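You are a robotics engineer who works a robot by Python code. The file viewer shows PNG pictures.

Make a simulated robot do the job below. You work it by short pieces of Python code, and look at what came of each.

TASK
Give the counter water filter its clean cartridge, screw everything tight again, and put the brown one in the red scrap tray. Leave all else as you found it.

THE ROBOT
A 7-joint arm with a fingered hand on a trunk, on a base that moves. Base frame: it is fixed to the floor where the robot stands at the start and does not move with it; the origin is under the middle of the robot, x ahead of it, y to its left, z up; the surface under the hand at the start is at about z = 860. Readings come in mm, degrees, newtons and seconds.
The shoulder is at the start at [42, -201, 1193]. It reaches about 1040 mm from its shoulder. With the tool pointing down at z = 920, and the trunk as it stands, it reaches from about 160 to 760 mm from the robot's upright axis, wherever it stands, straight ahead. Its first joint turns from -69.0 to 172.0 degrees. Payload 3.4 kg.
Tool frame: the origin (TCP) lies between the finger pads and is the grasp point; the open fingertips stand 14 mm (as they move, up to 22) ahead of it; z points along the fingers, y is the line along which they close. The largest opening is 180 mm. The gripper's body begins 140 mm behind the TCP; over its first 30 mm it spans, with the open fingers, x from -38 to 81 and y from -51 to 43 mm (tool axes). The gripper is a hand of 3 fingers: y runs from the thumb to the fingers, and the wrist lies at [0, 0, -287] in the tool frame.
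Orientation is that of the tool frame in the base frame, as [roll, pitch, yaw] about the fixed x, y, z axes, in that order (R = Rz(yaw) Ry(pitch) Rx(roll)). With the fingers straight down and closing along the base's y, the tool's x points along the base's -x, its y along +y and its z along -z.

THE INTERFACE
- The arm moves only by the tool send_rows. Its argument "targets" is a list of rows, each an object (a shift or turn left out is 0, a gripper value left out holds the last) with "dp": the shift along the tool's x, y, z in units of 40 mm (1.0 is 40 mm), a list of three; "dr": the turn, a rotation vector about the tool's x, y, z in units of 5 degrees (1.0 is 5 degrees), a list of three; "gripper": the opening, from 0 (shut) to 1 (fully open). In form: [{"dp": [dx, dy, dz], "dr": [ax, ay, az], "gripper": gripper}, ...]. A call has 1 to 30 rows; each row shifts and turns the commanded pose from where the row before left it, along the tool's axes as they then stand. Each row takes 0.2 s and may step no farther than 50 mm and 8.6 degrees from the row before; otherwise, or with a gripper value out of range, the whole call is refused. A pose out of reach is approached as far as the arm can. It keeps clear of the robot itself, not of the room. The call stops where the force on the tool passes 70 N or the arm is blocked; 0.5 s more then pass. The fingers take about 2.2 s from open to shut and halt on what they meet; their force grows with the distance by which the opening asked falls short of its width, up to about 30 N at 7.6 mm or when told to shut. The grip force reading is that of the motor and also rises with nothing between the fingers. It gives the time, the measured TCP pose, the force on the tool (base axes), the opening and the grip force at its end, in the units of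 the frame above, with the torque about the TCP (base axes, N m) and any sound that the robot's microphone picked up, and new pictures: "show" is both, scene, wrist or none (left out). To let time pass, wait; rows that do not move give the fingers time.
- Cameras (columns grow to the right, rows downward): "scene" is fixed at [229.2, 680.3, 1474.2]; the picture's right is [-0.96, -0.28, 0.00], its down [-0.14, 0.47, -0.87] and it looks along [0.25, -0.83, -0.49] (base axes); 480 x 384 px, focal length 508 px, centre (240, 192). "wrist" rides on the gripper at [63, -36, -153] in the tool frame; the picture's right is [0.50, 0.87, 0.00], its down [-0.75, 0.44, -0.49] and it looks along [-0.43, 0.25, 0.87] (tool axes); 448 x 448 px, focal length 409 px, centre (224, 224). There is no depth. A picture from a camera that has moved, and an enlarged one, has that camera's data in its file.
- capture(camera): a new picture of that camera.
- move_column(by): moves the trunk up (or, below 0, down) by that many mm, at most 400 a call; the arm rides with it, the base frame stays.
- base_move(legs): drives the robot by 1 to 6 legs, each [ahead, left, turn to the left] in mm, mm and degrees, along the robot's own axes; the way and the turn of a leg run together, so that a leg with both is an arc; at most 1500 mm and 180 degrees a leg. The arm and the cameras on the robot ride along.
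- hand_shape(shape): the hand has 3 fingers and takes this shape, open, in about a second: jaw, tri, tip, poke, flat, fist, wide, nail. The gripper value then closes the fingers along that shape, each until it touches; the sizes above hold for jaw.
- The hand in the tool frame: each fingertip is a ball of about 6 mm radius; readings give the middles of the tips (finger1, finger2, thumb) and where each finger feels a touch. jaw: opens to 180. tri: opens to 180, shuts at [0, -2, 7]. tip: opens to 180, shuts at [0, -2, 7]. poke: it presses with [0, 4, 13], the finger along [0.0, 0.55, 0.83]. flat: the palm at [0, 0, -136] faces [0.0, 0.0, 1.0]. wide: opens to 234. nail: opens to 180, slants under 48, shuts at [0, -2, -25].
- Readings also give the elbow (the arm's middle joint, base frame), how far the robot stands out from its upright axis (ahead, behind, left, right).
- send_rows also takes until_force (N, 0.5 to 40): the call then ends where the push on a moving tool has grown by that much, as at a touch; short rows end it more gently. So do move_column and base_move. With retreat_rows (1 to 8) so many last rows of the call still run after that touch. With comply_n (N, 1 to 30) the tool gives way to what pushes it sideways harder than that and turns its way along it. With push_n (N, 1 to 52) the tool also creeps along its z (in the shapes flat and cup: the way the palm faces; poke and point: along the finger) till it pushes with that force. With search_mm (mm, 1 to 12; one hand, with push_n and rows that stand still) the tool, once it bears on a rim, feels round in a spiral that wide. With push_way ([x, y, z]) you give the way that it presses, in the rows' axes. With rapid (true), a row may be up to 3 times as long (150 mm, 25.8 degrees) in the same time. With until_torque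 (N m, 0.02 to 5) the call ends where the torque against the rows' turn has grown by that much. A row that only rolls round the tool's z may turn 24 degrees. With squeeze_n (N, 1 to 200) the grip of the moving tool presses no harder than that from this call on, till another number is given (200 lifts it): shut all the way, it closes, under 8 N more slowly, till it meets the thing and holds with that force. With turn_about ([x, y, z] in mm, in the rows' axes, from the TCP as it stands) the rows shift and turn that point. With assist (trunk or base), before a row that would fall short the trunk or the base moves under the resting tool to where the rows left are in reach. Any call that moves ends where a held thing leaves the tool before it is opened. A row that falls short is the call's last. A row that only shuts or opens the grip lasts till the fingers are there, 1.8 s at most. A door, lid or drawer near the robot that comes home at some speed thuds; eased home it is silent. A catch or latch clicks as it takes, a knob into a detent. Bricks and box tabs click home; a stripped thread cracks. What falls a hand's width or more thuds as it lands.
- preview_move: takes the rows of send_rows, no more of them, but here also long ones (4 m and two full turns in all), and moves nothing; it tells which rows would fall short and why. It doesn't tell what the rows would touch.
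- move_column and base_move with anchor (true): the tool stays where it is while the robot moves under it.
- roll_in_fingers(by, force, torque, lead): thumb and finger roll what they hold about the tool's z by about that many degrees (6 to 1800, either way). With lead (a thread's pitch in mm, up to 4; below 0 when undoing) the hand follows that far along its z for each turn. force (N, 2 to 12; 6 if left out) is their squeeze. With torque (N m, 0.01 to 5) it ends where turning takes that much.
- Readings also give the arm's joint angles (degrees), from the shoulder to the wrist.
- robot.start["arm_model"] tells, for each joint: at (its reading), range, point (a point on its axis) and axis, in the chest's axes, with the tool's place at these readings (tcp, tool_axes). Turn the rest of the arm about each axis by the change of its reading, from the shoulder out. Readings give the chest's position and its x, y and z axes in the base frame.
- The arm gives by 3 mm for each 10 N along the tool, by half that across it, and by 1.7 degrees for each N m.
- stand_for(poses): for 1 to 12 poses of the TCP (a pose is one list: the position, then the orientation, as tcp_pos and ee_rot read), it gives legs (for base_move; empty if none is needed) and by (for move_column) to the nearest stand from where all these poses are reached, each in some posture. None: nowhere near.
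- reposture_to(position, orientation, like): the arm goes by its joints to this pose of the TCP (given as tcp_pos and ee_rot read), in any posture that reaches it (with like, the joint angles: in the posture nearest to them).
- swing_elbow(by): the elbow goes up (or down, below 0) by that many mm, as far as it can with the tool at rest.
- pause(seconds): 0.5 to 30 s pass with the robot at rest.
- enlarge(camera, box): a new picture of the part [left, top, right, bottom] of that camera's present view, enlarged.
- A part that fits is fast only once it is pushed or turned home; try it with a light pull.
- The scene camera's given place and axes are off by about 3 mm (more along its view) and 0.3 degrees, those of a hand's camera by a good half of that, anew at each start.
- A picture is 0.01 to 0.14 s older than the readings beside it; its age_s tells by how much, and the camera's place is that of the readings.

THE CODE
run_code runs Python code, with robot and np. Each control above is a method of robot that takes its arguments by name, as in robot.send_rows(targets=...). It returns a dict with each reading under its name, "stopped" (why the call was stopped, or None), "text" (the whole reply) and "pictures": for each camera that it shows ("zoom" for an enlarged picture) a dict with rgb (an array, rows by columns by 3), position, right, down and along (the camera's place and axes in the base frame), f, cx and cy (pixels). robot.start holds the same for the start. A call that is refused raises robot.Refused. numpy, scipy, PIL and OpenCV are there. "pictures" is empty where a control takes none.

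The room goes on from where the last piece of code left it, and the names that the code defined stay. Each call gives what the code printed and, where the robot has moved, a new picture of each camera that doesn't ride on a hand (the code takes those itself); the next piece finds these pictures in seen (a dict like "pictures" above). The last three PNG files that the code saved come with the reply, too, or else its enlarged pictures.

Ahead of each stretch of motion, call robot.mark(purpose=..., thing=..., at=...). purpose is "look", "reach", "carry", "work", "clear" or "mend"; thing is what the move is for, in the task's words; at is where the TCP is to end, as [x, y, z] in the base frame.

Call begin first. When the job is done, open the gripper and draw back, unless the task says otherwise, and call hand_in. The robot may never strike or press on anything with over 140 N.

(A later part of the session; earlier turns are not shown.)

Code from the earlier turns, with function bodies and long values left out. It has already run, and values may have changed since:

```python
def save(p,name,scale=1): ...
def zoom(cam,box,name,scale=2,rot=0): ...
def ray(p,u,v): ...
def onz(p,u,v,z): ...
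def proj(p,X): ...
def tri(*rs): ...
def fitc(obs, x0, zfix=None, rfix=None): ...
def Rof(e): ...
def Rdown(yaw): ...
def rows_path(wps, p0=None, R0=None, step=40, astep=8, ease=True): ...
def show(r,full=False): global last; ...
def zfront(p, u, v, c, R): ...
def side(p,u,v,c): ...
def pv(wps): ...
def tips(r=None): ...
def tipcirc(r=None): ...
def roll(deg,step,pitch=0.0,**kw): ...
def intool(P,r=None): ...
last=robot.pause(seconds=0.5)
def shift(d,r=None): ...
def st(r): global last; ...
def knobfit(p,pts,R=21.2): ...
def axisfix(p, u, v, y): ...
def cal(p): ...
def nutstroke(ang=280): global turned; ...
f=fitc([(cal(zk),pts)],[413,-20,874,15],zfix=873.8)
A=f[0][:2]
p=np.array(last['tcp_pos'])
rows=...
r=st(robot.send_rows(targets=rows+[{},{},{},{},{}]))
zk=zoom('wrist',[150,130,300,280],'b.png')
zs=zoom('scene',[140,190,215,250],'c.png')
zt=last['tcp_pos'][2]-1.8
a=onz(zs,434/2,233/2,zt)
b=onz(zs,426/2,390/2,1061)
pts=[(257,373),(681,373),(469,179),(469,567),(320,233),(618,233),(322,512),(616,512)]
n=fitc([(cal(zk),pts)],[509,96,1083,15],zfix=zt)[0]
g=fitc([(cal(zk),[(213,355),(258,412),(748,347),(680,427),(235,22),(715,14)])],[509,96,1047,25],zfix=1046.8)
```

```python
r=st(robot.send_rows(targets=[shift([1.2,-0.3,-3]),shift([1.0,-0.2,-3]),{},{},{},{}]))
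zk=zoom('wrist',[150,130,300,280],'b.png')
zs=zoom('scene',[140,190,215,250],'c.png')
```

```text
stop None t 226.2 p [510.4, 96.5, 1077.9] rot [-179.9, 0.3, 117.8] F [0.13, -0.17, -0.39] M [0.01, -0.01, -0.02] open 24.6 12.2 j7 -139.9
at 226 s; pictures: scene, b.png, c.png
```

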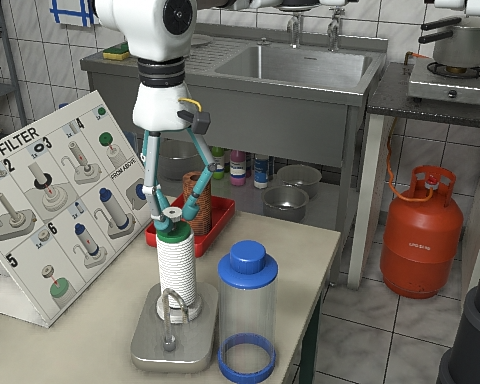

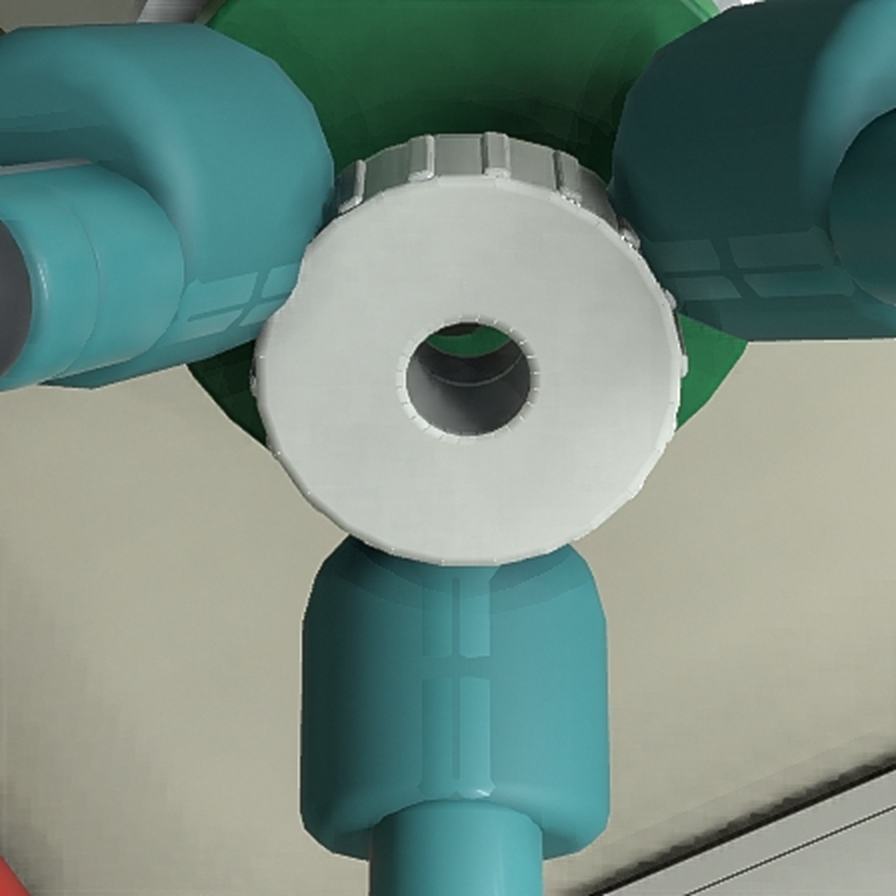

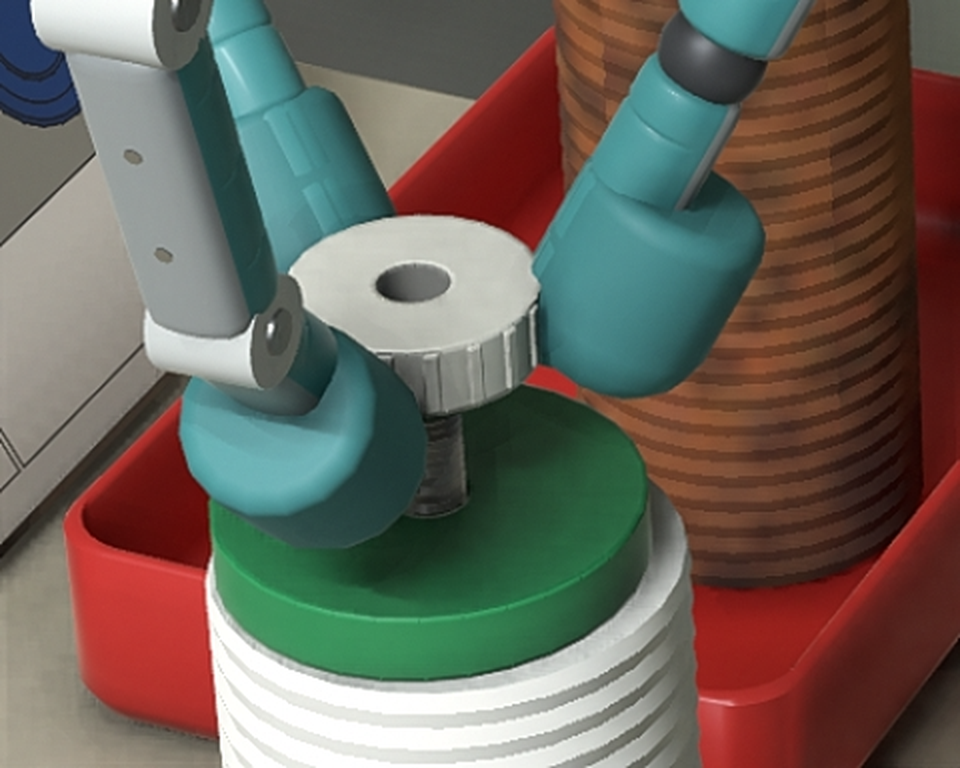

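```python
zt=last['tcp_pos'][2]-1.8
a=onz(zs,413/2,282/2,zt); b=onz(zs,426/2,390/2,1061); m1=(b-a)[:2]; print('scene: move',m1)
pts=[(256,371),(680,371),(468,177),(468,565),(319,231),(617,231),(321,510),(615,510)]
n=fitc([(cal(zk),pts)],[509,96,1083,15],zfix=zt)[0]; print('nut',n,intool([*n[:2],zt]))
g=fitc([(cal(zk),[(188,365),(264,443),(747,343),(680,427),(205,20),(712,12)])],[509,96,1047,25],zfix=1046.8); print('cap',g); m2=g[0][:2]-n[:2]; print(m2)
m=0.5*(m1+m2); print(m)
assert np.linalg.norm(m)<1.6
p=np.array(last['tcp_pos'])
rows=[shift([m[0]*0.7,m[1]*0.7,-0.7])]+[shift([0,0,-1.3])]*11
r=st(robot.send_rows(targets=rows,until_force=2.5)); print(tipcirc())
zk=zoom('wrist',[150,130,300,280],'b.png')
zs=zoom('scene',[140,200,205,252],'c.png')
```

```text
scene: move [-0.4 -0.5]
nut [ 511.    96.2 1083.    14.9] [-0.5  0.4  1.8]
cap (array([ 510.9,   95.8, 1046.5,   25.9]), array([ 0. , -0. , -0. ,  0.1,  0. , -0. ]))
[-0.1 -0.4]
[-0.2 -0.4]
stop stopped in row 11: the force on the tool changed by as much as was asked; the commanded pose now lies on the row's line, as far along as the tool got t 229.0 p [511.3, 95.8, 1066.9] rot [-179.9, 0.3, 117.8] F [1.0, -2.2, 0.6] M [-0.03, 0.0, 0.01] open 24.6 12.3 j7 -139.9
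  > stopped in row 11: the force on the tool changed by as much as was asked; the commanded pose now lies on the row's line, as far along as the tool got
(array([511.9,  96.6]), 18.0, array([1060.9, 1059.8, 1059.5]))
at 229 s; pictures: scene, b.png, c.png
```

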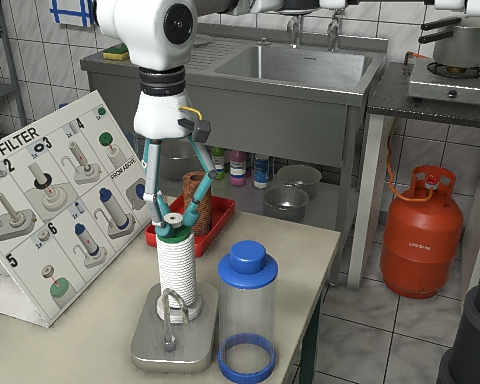

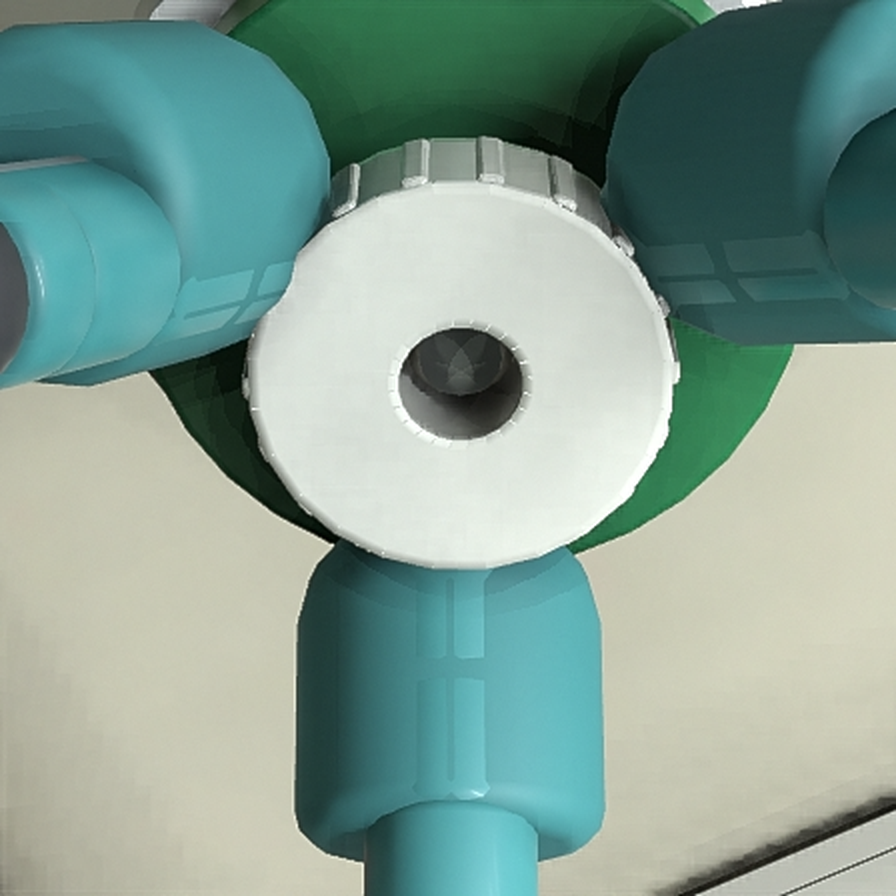

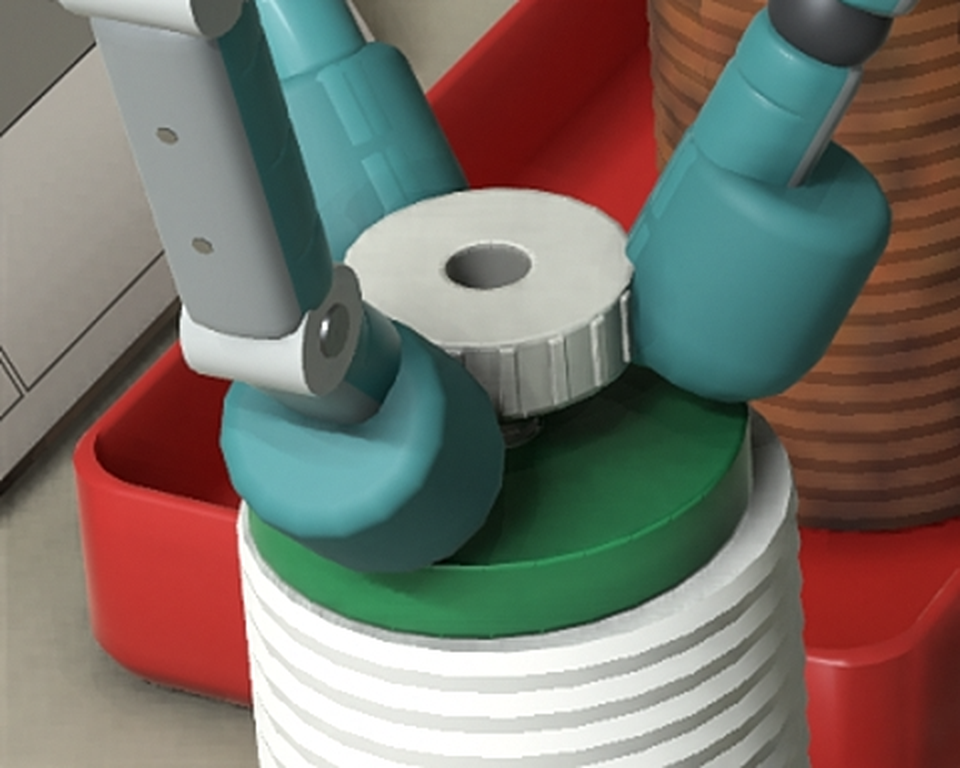

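```python
robot.mark(purpose='work',thing='knurled nut',at=[510.5,96,1063])
rows=[shift([0.3,-0.7,-0.6])]+roll(60,10,1.5)+roll(220,15,1.5)+[{},{},{}]
r=st(robot.send_rows(targets=rows,turn_about=[-0.5,0.4,0],until_force=6,until_torque=0.15)); print(tipcirc(),r['chest position'])
zk=zoom('wrist',[150,130,300,280],'b.png')
zs=zoom('scene',[140,200,205,252],'c.png')
```

```text
stop None t 234.2 p [511.6, 95.6, 1065.7] rot [180.0, 0.0, -162.1] F [0.33, 2.39, 1.98] M [0.05, 0.01, 0.06] open 24.8 11.6 j7 139.2
(array([510.6,  97.2]), 17.87, array([1058.4, 1058.6, 1059.5])) [5.9, -3.2, 1383.5]
at 234 s; pictures: scene, b.png, c.png
```

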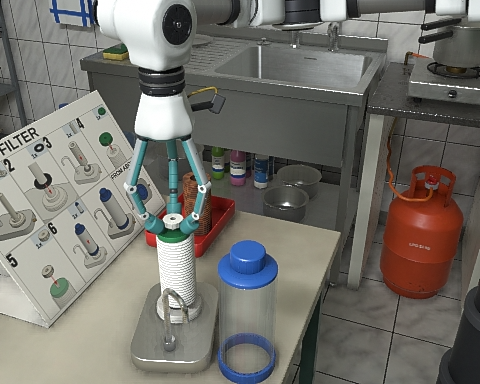

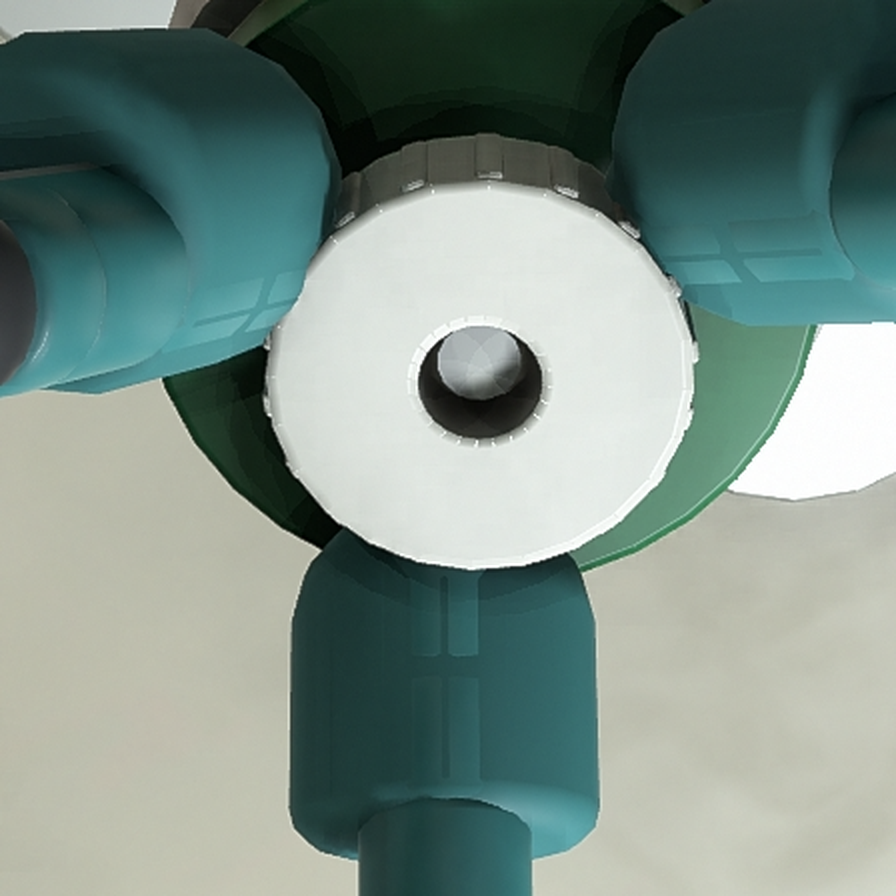

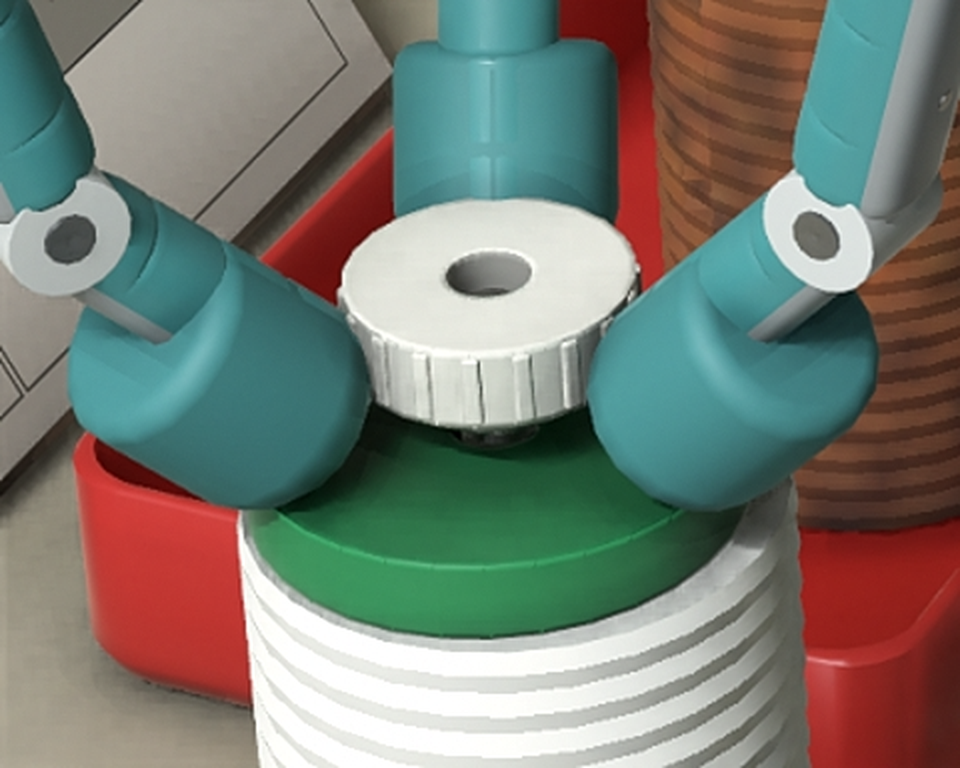

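```python
left=1268-280
def nuton(ang=280,step=15,tq=0.12,back=280):
    global left
    F=np.array(last.get('mean force',last['contact_force']))
    ztar=1063.4+1.25*max(left,0)/360
    dz=ztar-(last['tcp_pos'][2]-0.5*F[2])
    rows=[dict(shift([F[0]*0.15,F[1]*0.15,dz]),gripper=0.21)]+roll(-back,24)+[{'gripper':0.0},{},{}]
    r=st(robot.send_rows(targets=rows)); print('   ',ztar,tipcirc(),r['chest position'])
    if r['stopped'] or r['opening']<22: return r
    j0=r['joint angles'][6]
    rows=roll(ang,step,1.4)+[{},{},{}]
    r=st(robot.send_rows(targets=rows,turn_about=[-0.4,0.3,0],until_force=6,until_torque=tq)); left-=r['joint angles'][6]-j0
    print('   ',left,tipcirc(),r['chest position'])
    return r
for i in range(2):
    r=nuton()
    if r['stopped']: break
zk=zoom('wrist',[150,130,300,280],'b.png')
zs=zoom('scene',[140,200,205,252],'c.png')
```

```text
stop None t 238.9 p [510.9, 93.7, 1065.9] rot [-180.0, 0.0, 117.7] F [-0.18, 0.54, 0.4] M [-0.02, -0.02, -0.01] open 25.3 12.2 j7 -140.1
    1066.8305555555557 (array([509.8,  95.8]), 18.56, array([1058.7, 1058.6, 1058.3])) [5.1, -1.7, 1384.8]
stop None t 243.4 p [512.7, 96.7, 1065.3] rot [179.7, 0.1, -162.5] F [1.55, 2.51, 0.56] M [0.01, -0.01, 0.03] open 25.0 12.2 j7 139.7
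    708.2 (array([511.5,  95.9]), 17.99, array([1058.6, 1058.1, 1057.6])) [5.6, -2.1, 1384.0]
stop None t 248.9 p [511.2, 93.8, 1064.4] rot [180.0, 0.0, 117.6] F [-0.7, 0.39, 0.01] M [-0.03, -0.01, 0.01] open 25.5 10.0 j7 -139.8
    1065.8590277777778 (array([510.7,  96.1]), 18.43, array([1056.8, 1057.8, 1057. ])) [5.1, -2.7, 1383.3]
stop None t 253.5 p [512.1, 94.0, 1063.7] rot [-179.8, -0.2, -162.4] F [0.88, 2.27, -0.04] M [0.04, 0.0, 0.01] open 25.7 11.9 j7 139.6
    428.80000000000007 (array([511.7,  95.2]), 17.4, array([1056.7, 1056.1, 1057.5])) [5.3, -1.6, 1381.8]
at 254 s; pictures: scene, b.png, c.png
```

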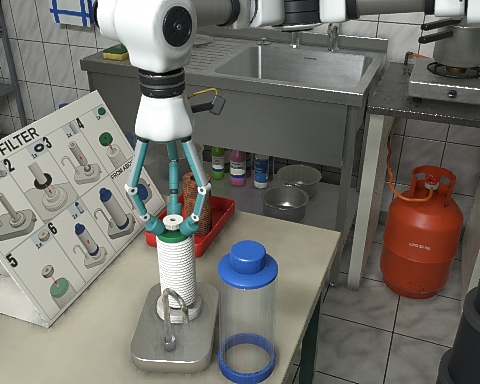

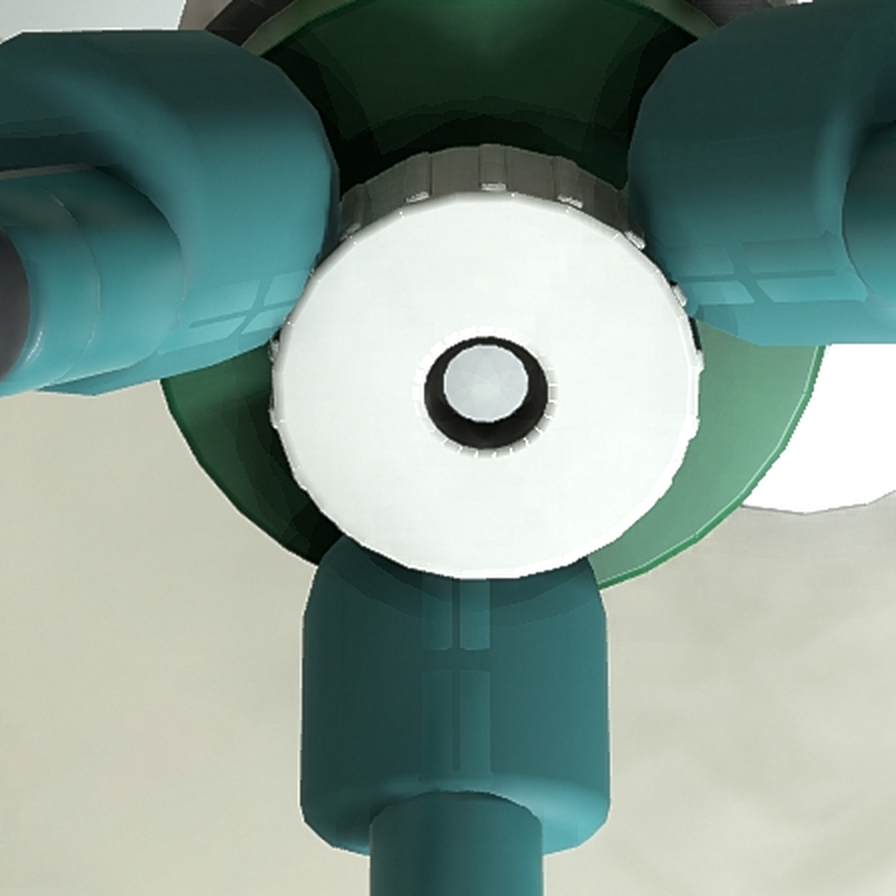

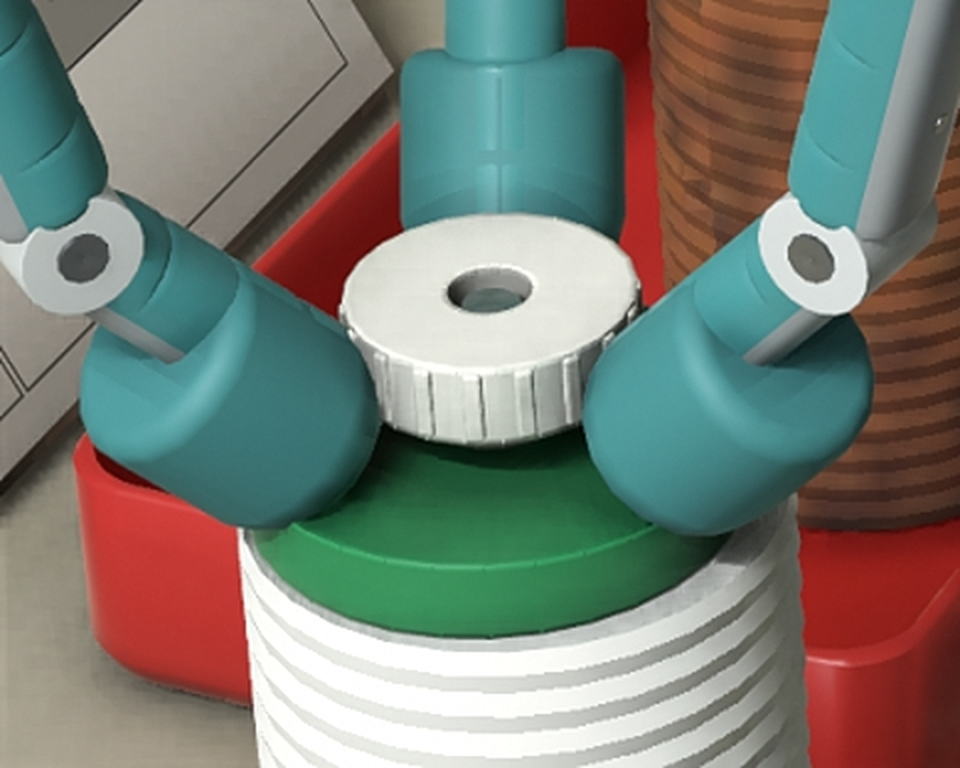

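```python
r=nuton()
if not r['stopped']: r=nuton(step=9,tq=0.12)
zk=zoom('wrist',[150,130,300,280],'b.png')
zs=zoom('scene',[140,200,205,252],'c.png')
```

```text
stop None t 258.6 p [511.9, 93.0, 1065.1] rot [179.9, 0.1, 117.7] F [0.22, -0.75, 0.3] M [0.04, -0.05, 0.02] open 25.2 8.0 j7 -140.1
    1064.888888888889 (array([510.3,  95.9]), 17.83, array([1058.5, 1058.6, 1058. ])) [6.2, -3.3, 1381.1]
stop stopped in row 14: the force on the tool changed by as much as was asked; the commanded pose now lies on the row's line, as far along as the tool got t 261.9 p [510.1, 97.0, 1063.5] rot [179.7, 0.5, -55.4] F [-1.0, 2.8, -0.6] M [0.05, 0.05, -0.04] open 25.6 11.5 j7 32.8
  > stopped in row 14: the force on the tool changed by as much as was asked; the commanded pose now lies on the row's line, as far along as the tool got
    255.9000000000001 (array([510.9,  94.4]), 17.69, array([1057. , 1057.3, 1057.6])) [5.1, -0.6, 1381.9]
at 262 s; pictures: scene, b.png, c.png
```

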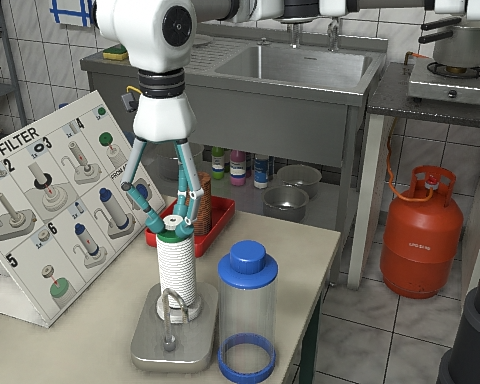

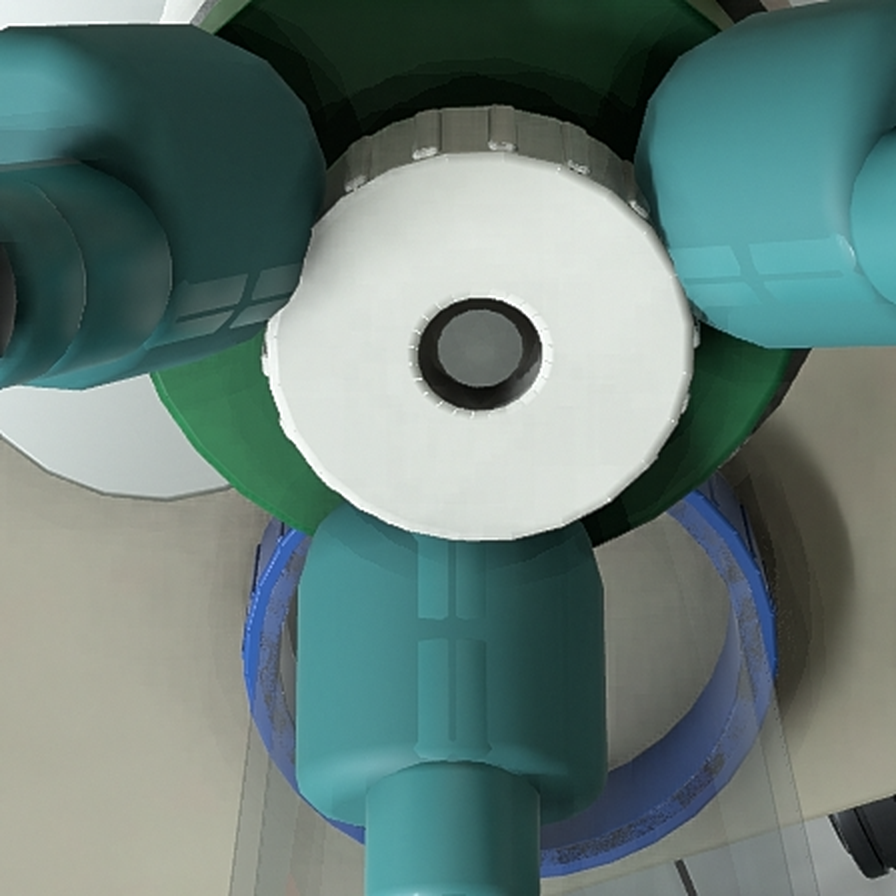

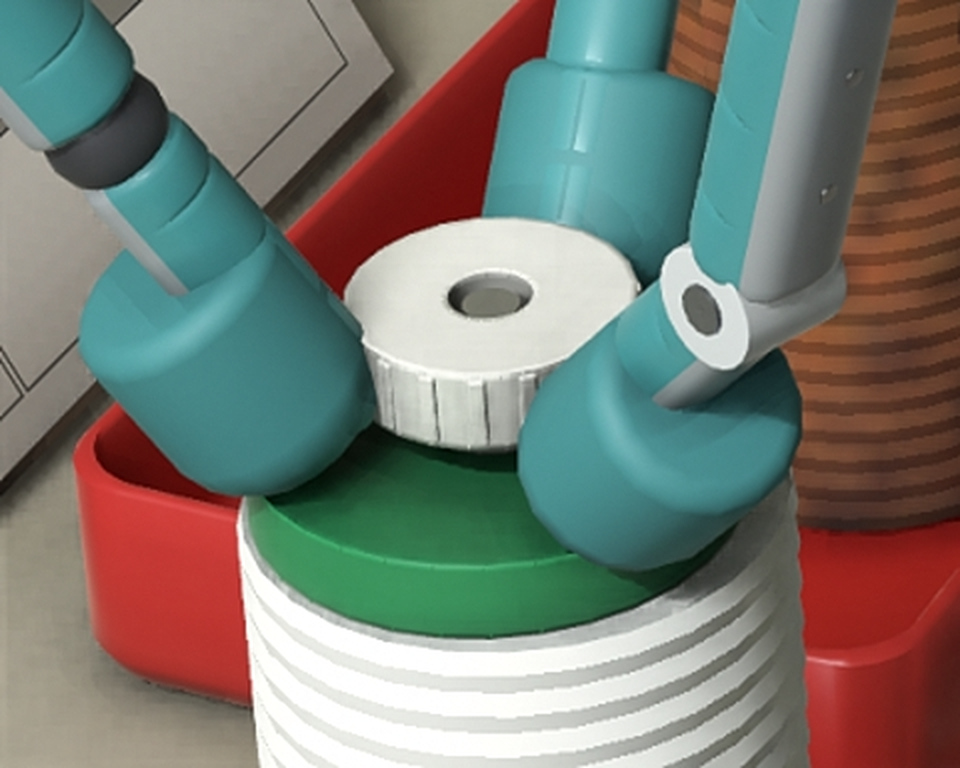

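```python
p=np.array(last['tcp_pos'])
rows=[dict(shift([0.6,-1.0,0]),gripper=0.21)]+roll(-182,24)+[{},{}]
r=st(robot.send_rows(targets=rows)); print(tipcirc())
zk=zoom('wrist',[150,130,300,280],'b.png')
```

```text
stop None t 264.4 p [511.3, 95.8, 1062.5] rot [-179.6, -0.6, 127.6] F [-0.34, -0.47, 0.04] M [-0.02, 0.04, -0.03] open 37.9 0.0 j7 -150.2
(array([511.1,  96.2]), 25.15, array([1055.8, 1055.6, 1055.7]))
at 264 s; pictures: scene, b.png
```

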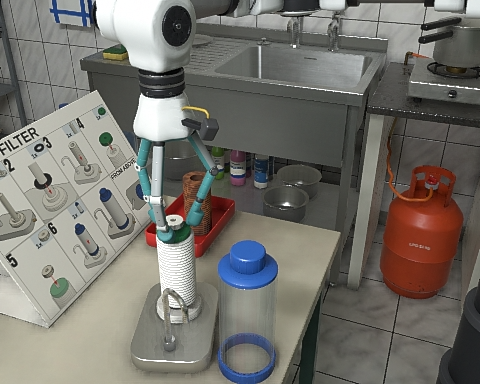

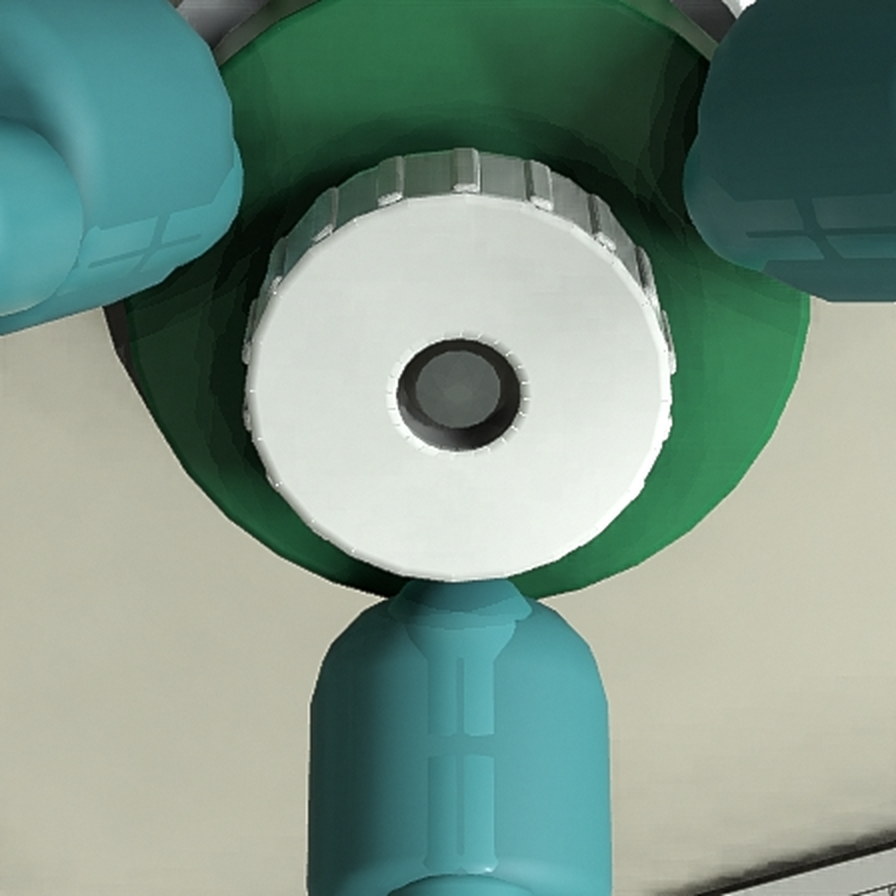

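```python
p=np.array(last['tcp_pos'])
rows=rows_path([(p+[-0.2,-0.2,1.5],Rdown(last['ee_rot'][2]),None)])+[{'gripper':0.0},{},{}]
r=st(robot.send_rows(targets=rows,squeeze_n=15)); print(tipcirc())
e=intool([*tipcirc()[0],last['tcp_pos'][2]]); print(e)
e=np.r_[0.6*e[:2],0]
j0=r['joint angles'][6]
rows=roll(168,14,1.25)+roll(128,8,1.25)+[{},{}]
r=st(robot.send_rows(targets=rows,turn_about=e.tolist(),until_force=6,until_torque=0.12)); left-=r['joint angles'][6]-j0; print(left,tipcirc())
zk=zoom('wrist',[150,130,300,280],'b.png')
zs=zoom('scene',[140,200,205,252],'c.png')
```

```text
stop None t 266.1 p [509.2, 95.6, 1064.7] rot [-180.0, 0.3, 127.5] F [-2.83, -0.56, -0.36] M [-0.02, 0.04, -0.02] open 24.9 15.6 j7 -149.4
(array([509.8,  94.8]), 17.74, array([1057.6, 1057.9, 1057.6]))
[-1. -0.  0.]
stop None t 272.4 p [509.4, 95.3, 1063.6] rot [-180.0, 0.0, -168.3] F [-2.43, -1.83, 0.14] M [-0.02, 0.0, 0.05] open 23.9 15.2 j7 145.8
-39.299999999999955 (array([511.1,  95.8]), 18.03, array([1056.7, 1056.6, 1056.5]))
at 272 s; pictures: scene, b.png, c.png
```

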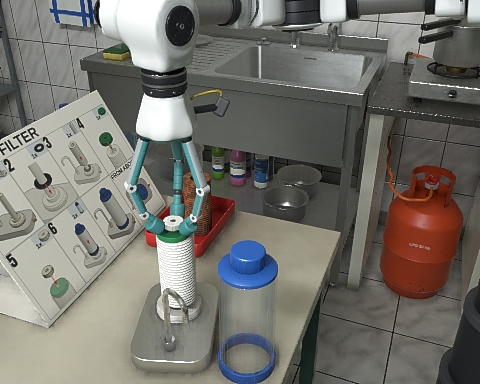

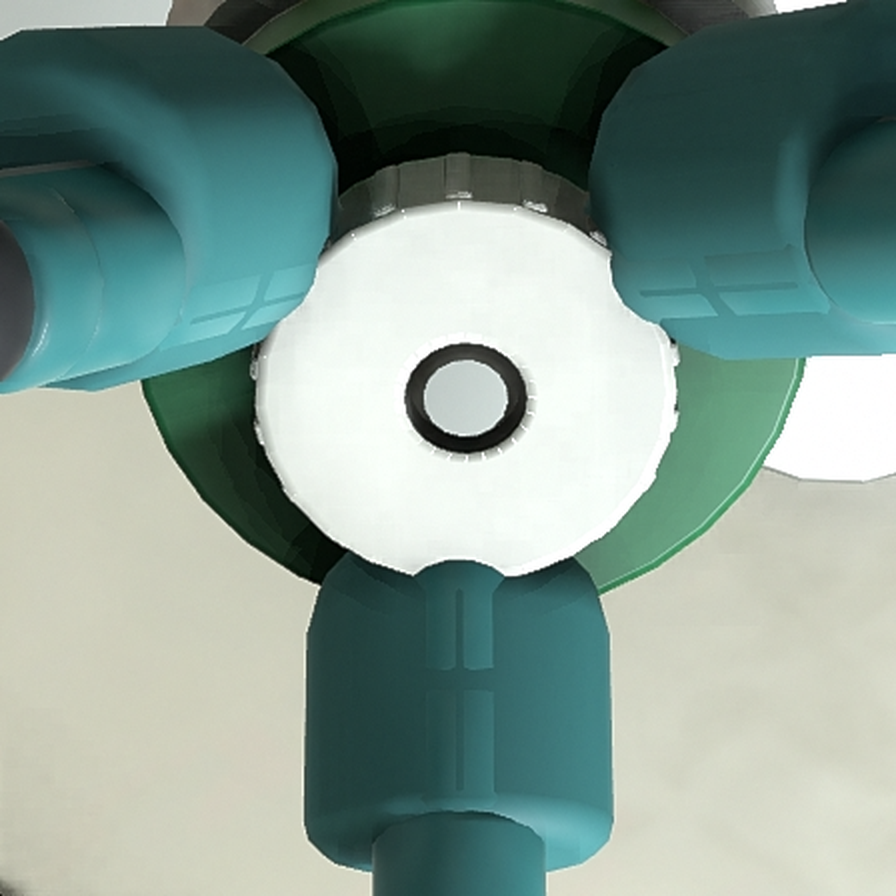

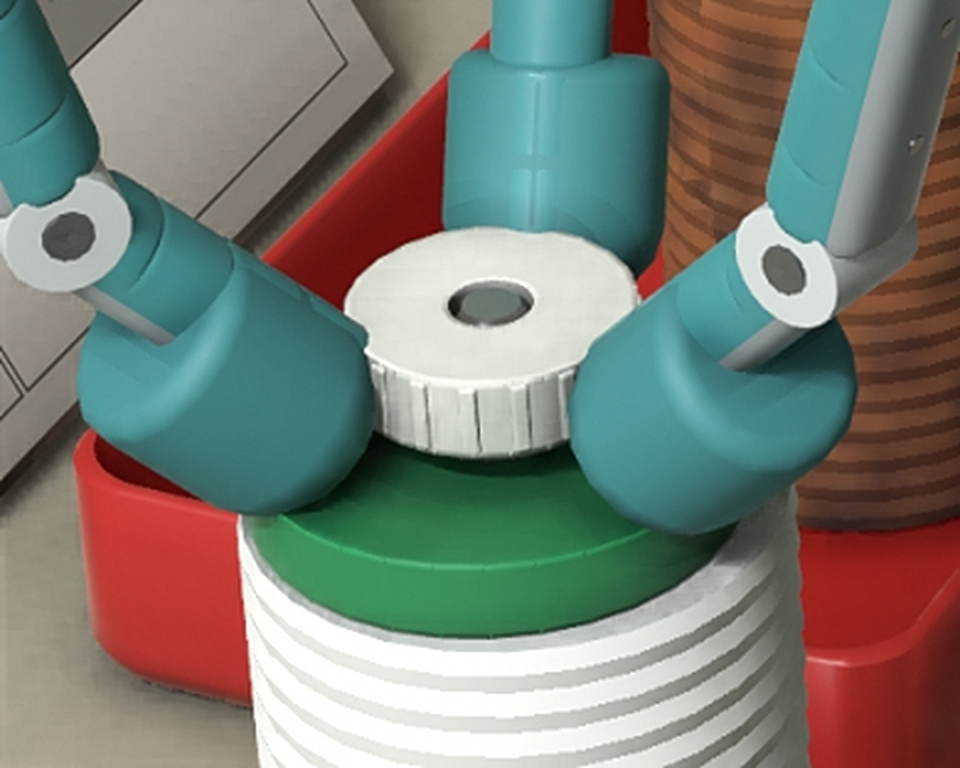

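```python
rows=[dict(shift([0.2,0.0,-0.3]),gripper=0.21)]+roll(-270,24)+[{'gripper':0.0},{},{}]
r=st(robot.send_rows(targets=rows,squeeze_n=18)); print(tipcirc())
zk0=zoom('wrist',[150,130,300,280],'a.png')
e=intool([*tipcirc()[0],last['tcp_pos'][2]]); print(e)
e=np.r_[0.6*e[:2],0]
j0=r['joint angles'][6]
rows=roll(40,10,1.25)+roll(200,8,1.0)+[{},{}]
r=st(robot.send_rows(targets=rows,turn_about=e.tolist(),until_force=7,until_torque=0.12)); left-=r['joint angles'][6]-j0; print(left,tipcirc())
zk=zoom('wrist',[150,130,300,280],'b.png')
zs=zoom('scene',[140,200,205,252],'c.png')
```

```text
stop None t 277.9 p [510.6, 94.1, 1064.5] rot [179.9, 0.1, 101.7] F [-0.97, -0.93, 0.06] M [-0.02, -0.04, 0.06] open 24.0 17.7 j7 -123.7
(array([510.5,  97. ]), 18.32, array([1057. , 1057. , 1057.4]))
[ 2.8  0.5 -0. ]
Traceback (most recent call last):
  File "code86", line 9, in <module>
    r=st(robot.send_rows(targets=rows,turn_about=e.tolist(),until_force=7,until_torque=0.12)); left-=r['joint angles'][6]-j0; print(left,tipcirc())
         ~~~~~~~~~~~~~~~^^^^^^^^^^^^^^^^^^^^^^^^^^^^^^^^^^^^^^^^^^^^^^^^^^^^^^^^^^^^^^^^^^^^
Refused: the rows must be a list of 1 to 30 entries
at 278 s; pictures: scene, a.png
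```

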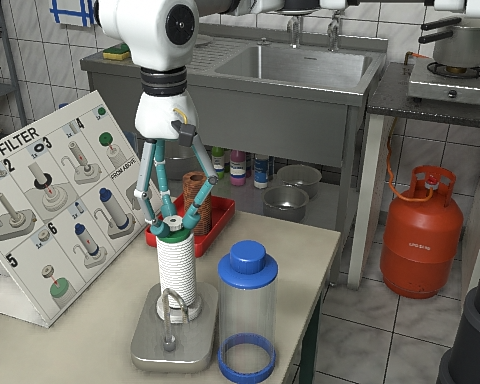

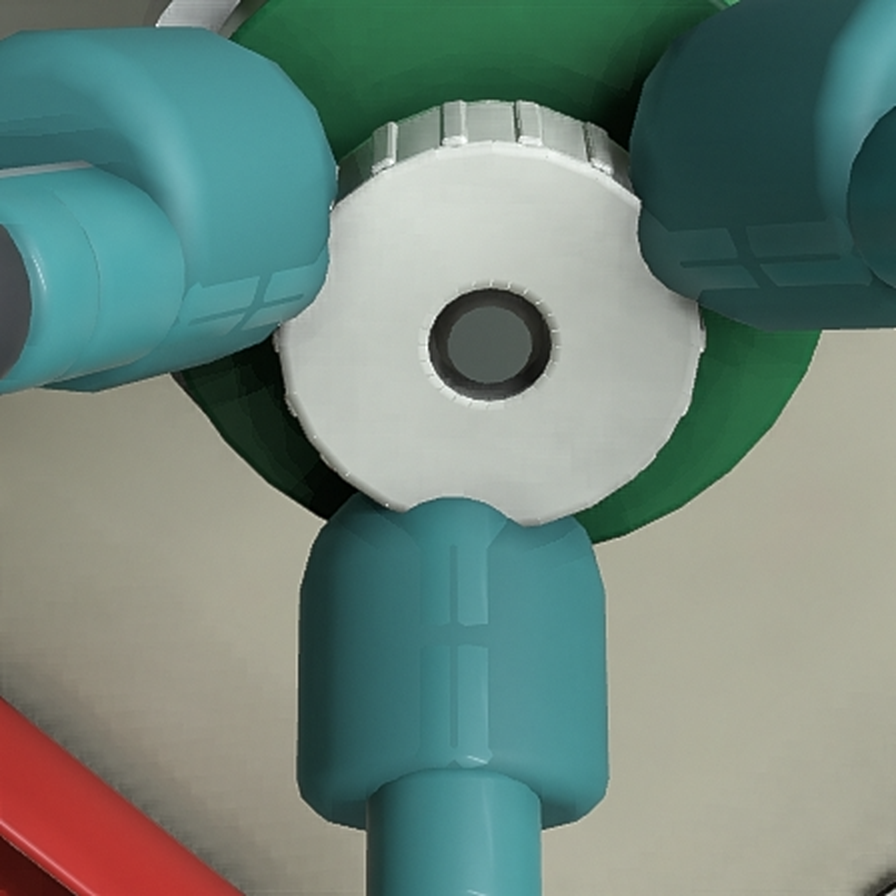

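```python
rows=[{'gripper':0.19},dict(shift([0.1,2.0,-1.2])),{'gripper':0.0},{},{}]
r=st(robot.send_rows(targets=rows,squeeze_n=18)); print(tipcirc())
zk0=zoom('wrist',[150,130,300,280],'a.png')
e=intool([*tipcirc()[0],last['tcp_pos'][2]]); print(e)
```

```text
stop None t 280.3 p [510.8, 95.9, 1063.7] rot [179.9, 0.1, 101.7] F [-0.53, -0.57, 0.57] M [0.02, -0.03, -0.01] open 26.3 12.4 j7 -123.7
(array([510.7,  96. ]), 17.81, array([1056.9, 1056.9, 1057.9]))
[ 0.1 -0.1 -0. ]
at 280 s; pictures: scene, a.png
```

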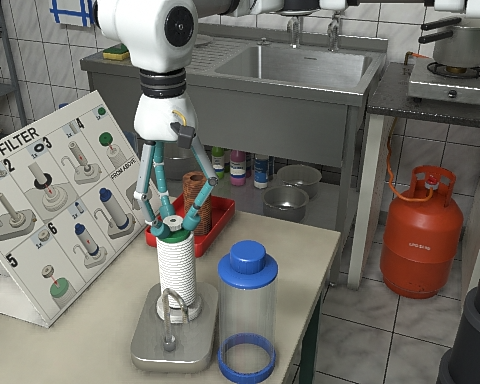

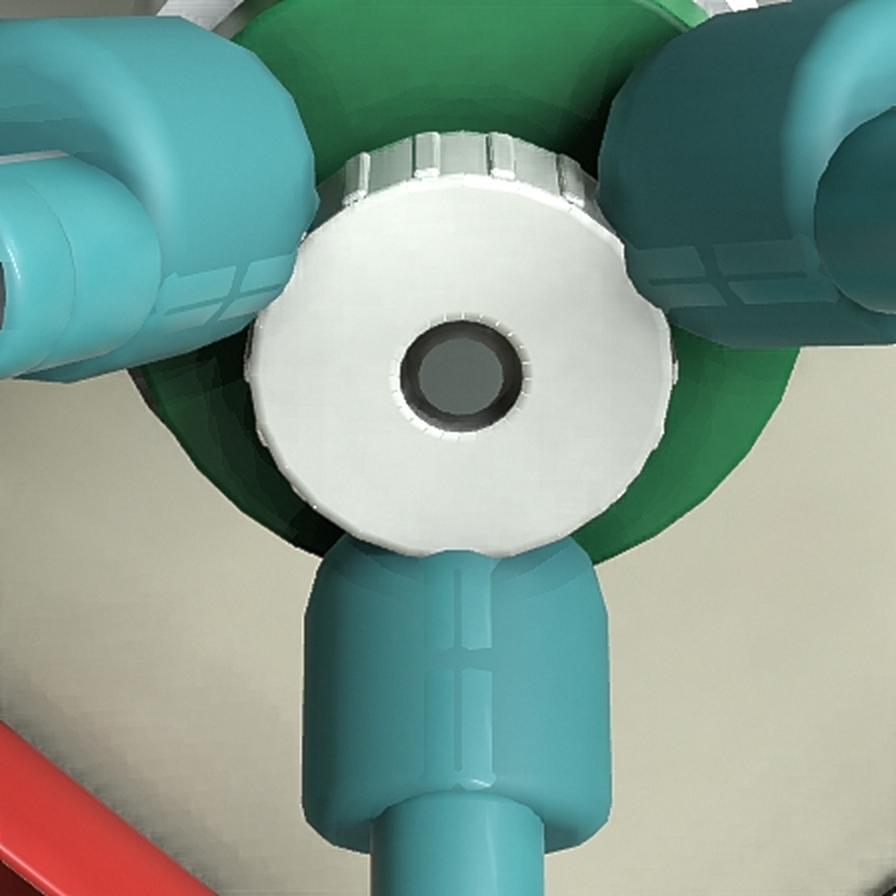

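```python
j0=last['joint angles'][6]
rows=roll(40,10,1.25)+roll(192,8,1.25)+[{},{}]
r=st(robot.send_rows(targets=rows,until_force=7,until_torque=0.12)); left-=r['joint angles'][6]-j0; print(left,tipcirc(),r['fingertips'])
zk=zoom('wrist',[150,130,300,280],'b.png')
zs=zoom('scene',[140,200,205,252],'c.png')
```

```text
stop stopped in row 17: the torque grew by the amount asked; the commanded pose is now the measured one t 285.7 p [512.7, 96.3, 1063.9] rot [179.9, -0.4, -36.1] F [2.0, -1.4, -0.4] M [-0.04, 0.06, 0.13] open 26.6 18.1 j7 14.0
  > stopped in row 17: the torque grew by the amount asked; the commanded pose is now the measured one
-176.99999999999994 (array([511.6,  96. ]), 17.69, array([1057.3, 1056.6, 1058.2])) [[13.9, 10.8, 6.7], [-16.5, 8.9, 7.2], [0.0, -16.8, 5.7]]
at 286 s; pictures: scene, b.png, c.png
```

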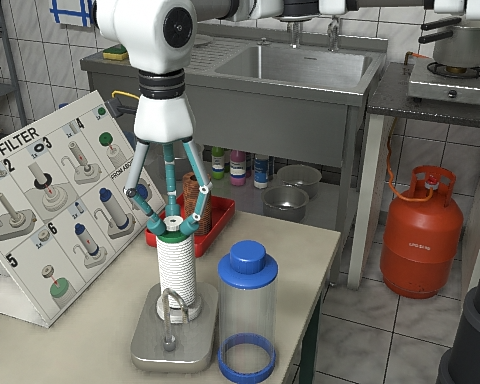

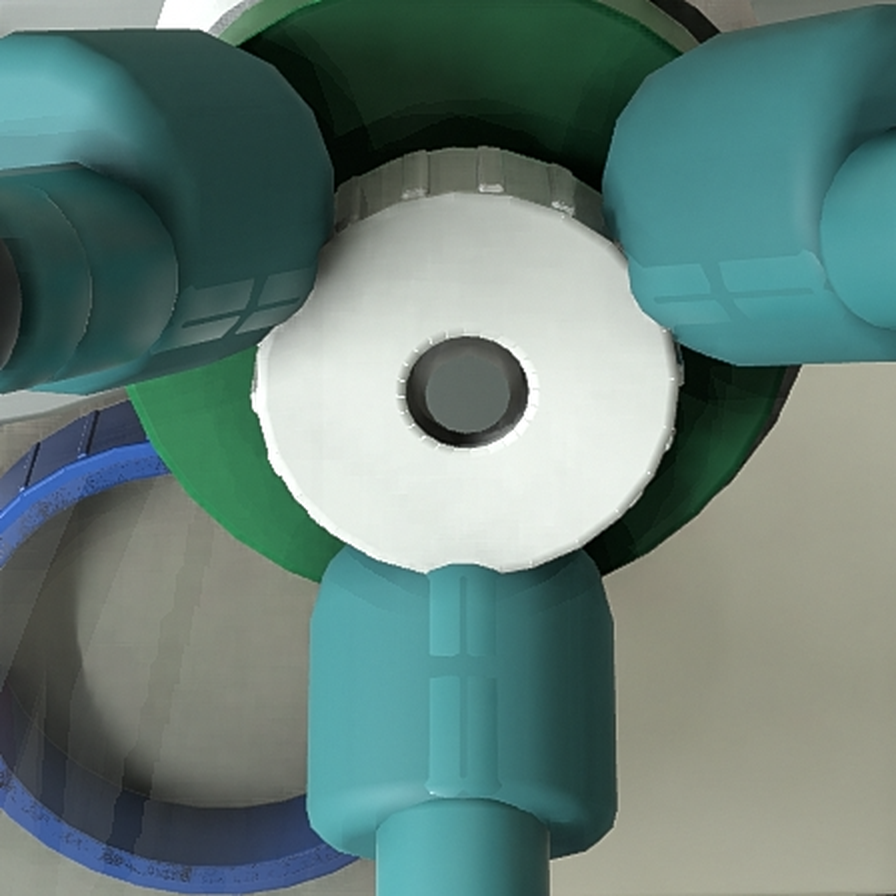

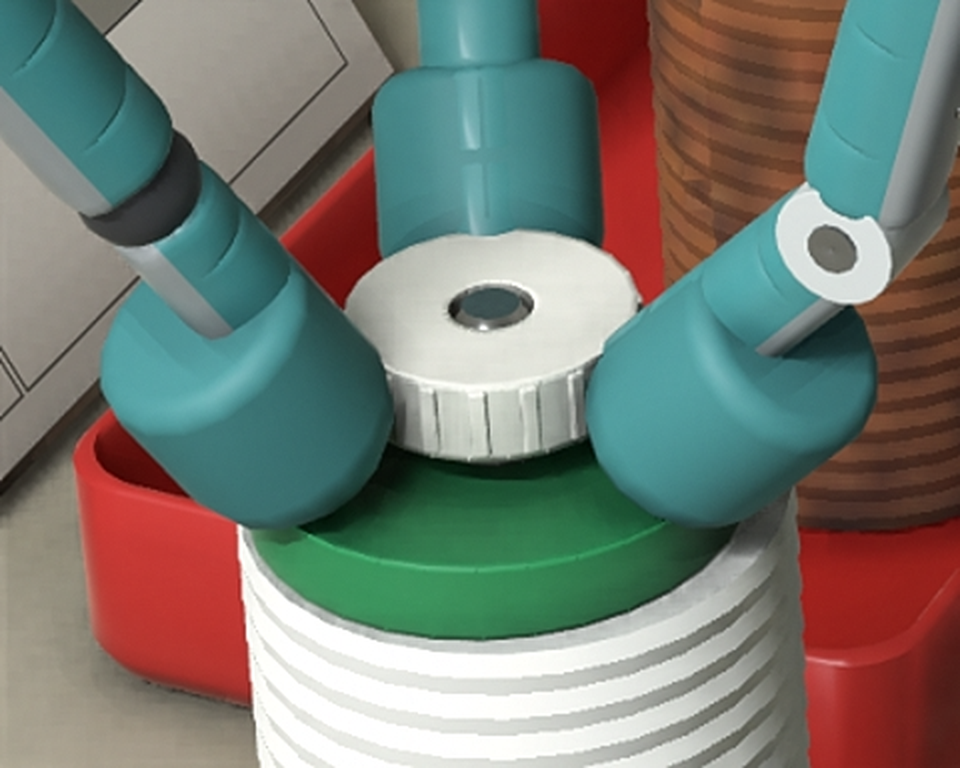

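```python
j0=last['joint angles'][6]
rows=[shift([0.5,-0.3,0])]+roll(30,2,1.0)+[{},{}]
r=st(robot.send_rows(targets=rows,until_force=7,until_torque=0.14)); print(r['joint angles'][6]-j0,tipcirc(),r['fingertips'])
zk=zoom('wrist',[150,130,300,280],'b.png')
zs=zoom('scene',[140,200,205,252],'c.png')
zb_=zoom('scene',[110,270,250,384],'a.png')
```

```text
stop None t 291.2 p [511.5, 97.1, 1063.1] rot [-180.0, -0.3, -65.6] F [1.31, -3.55, 0.74] M [0.0, 0.01, 0.25] open 25.1 18.4 j7 43.2
29.200000000000003 (array([510.9,  97.3]), 17.46, array([1056.6, 1056.2, 1055.9])) [[15.0, 8.6, 6.6], [-15.2, 9.8, 6.8], [0.1, -17.0, 7.2]]
at 291 s; pictures: scene, b.png, c.png, a.png
```

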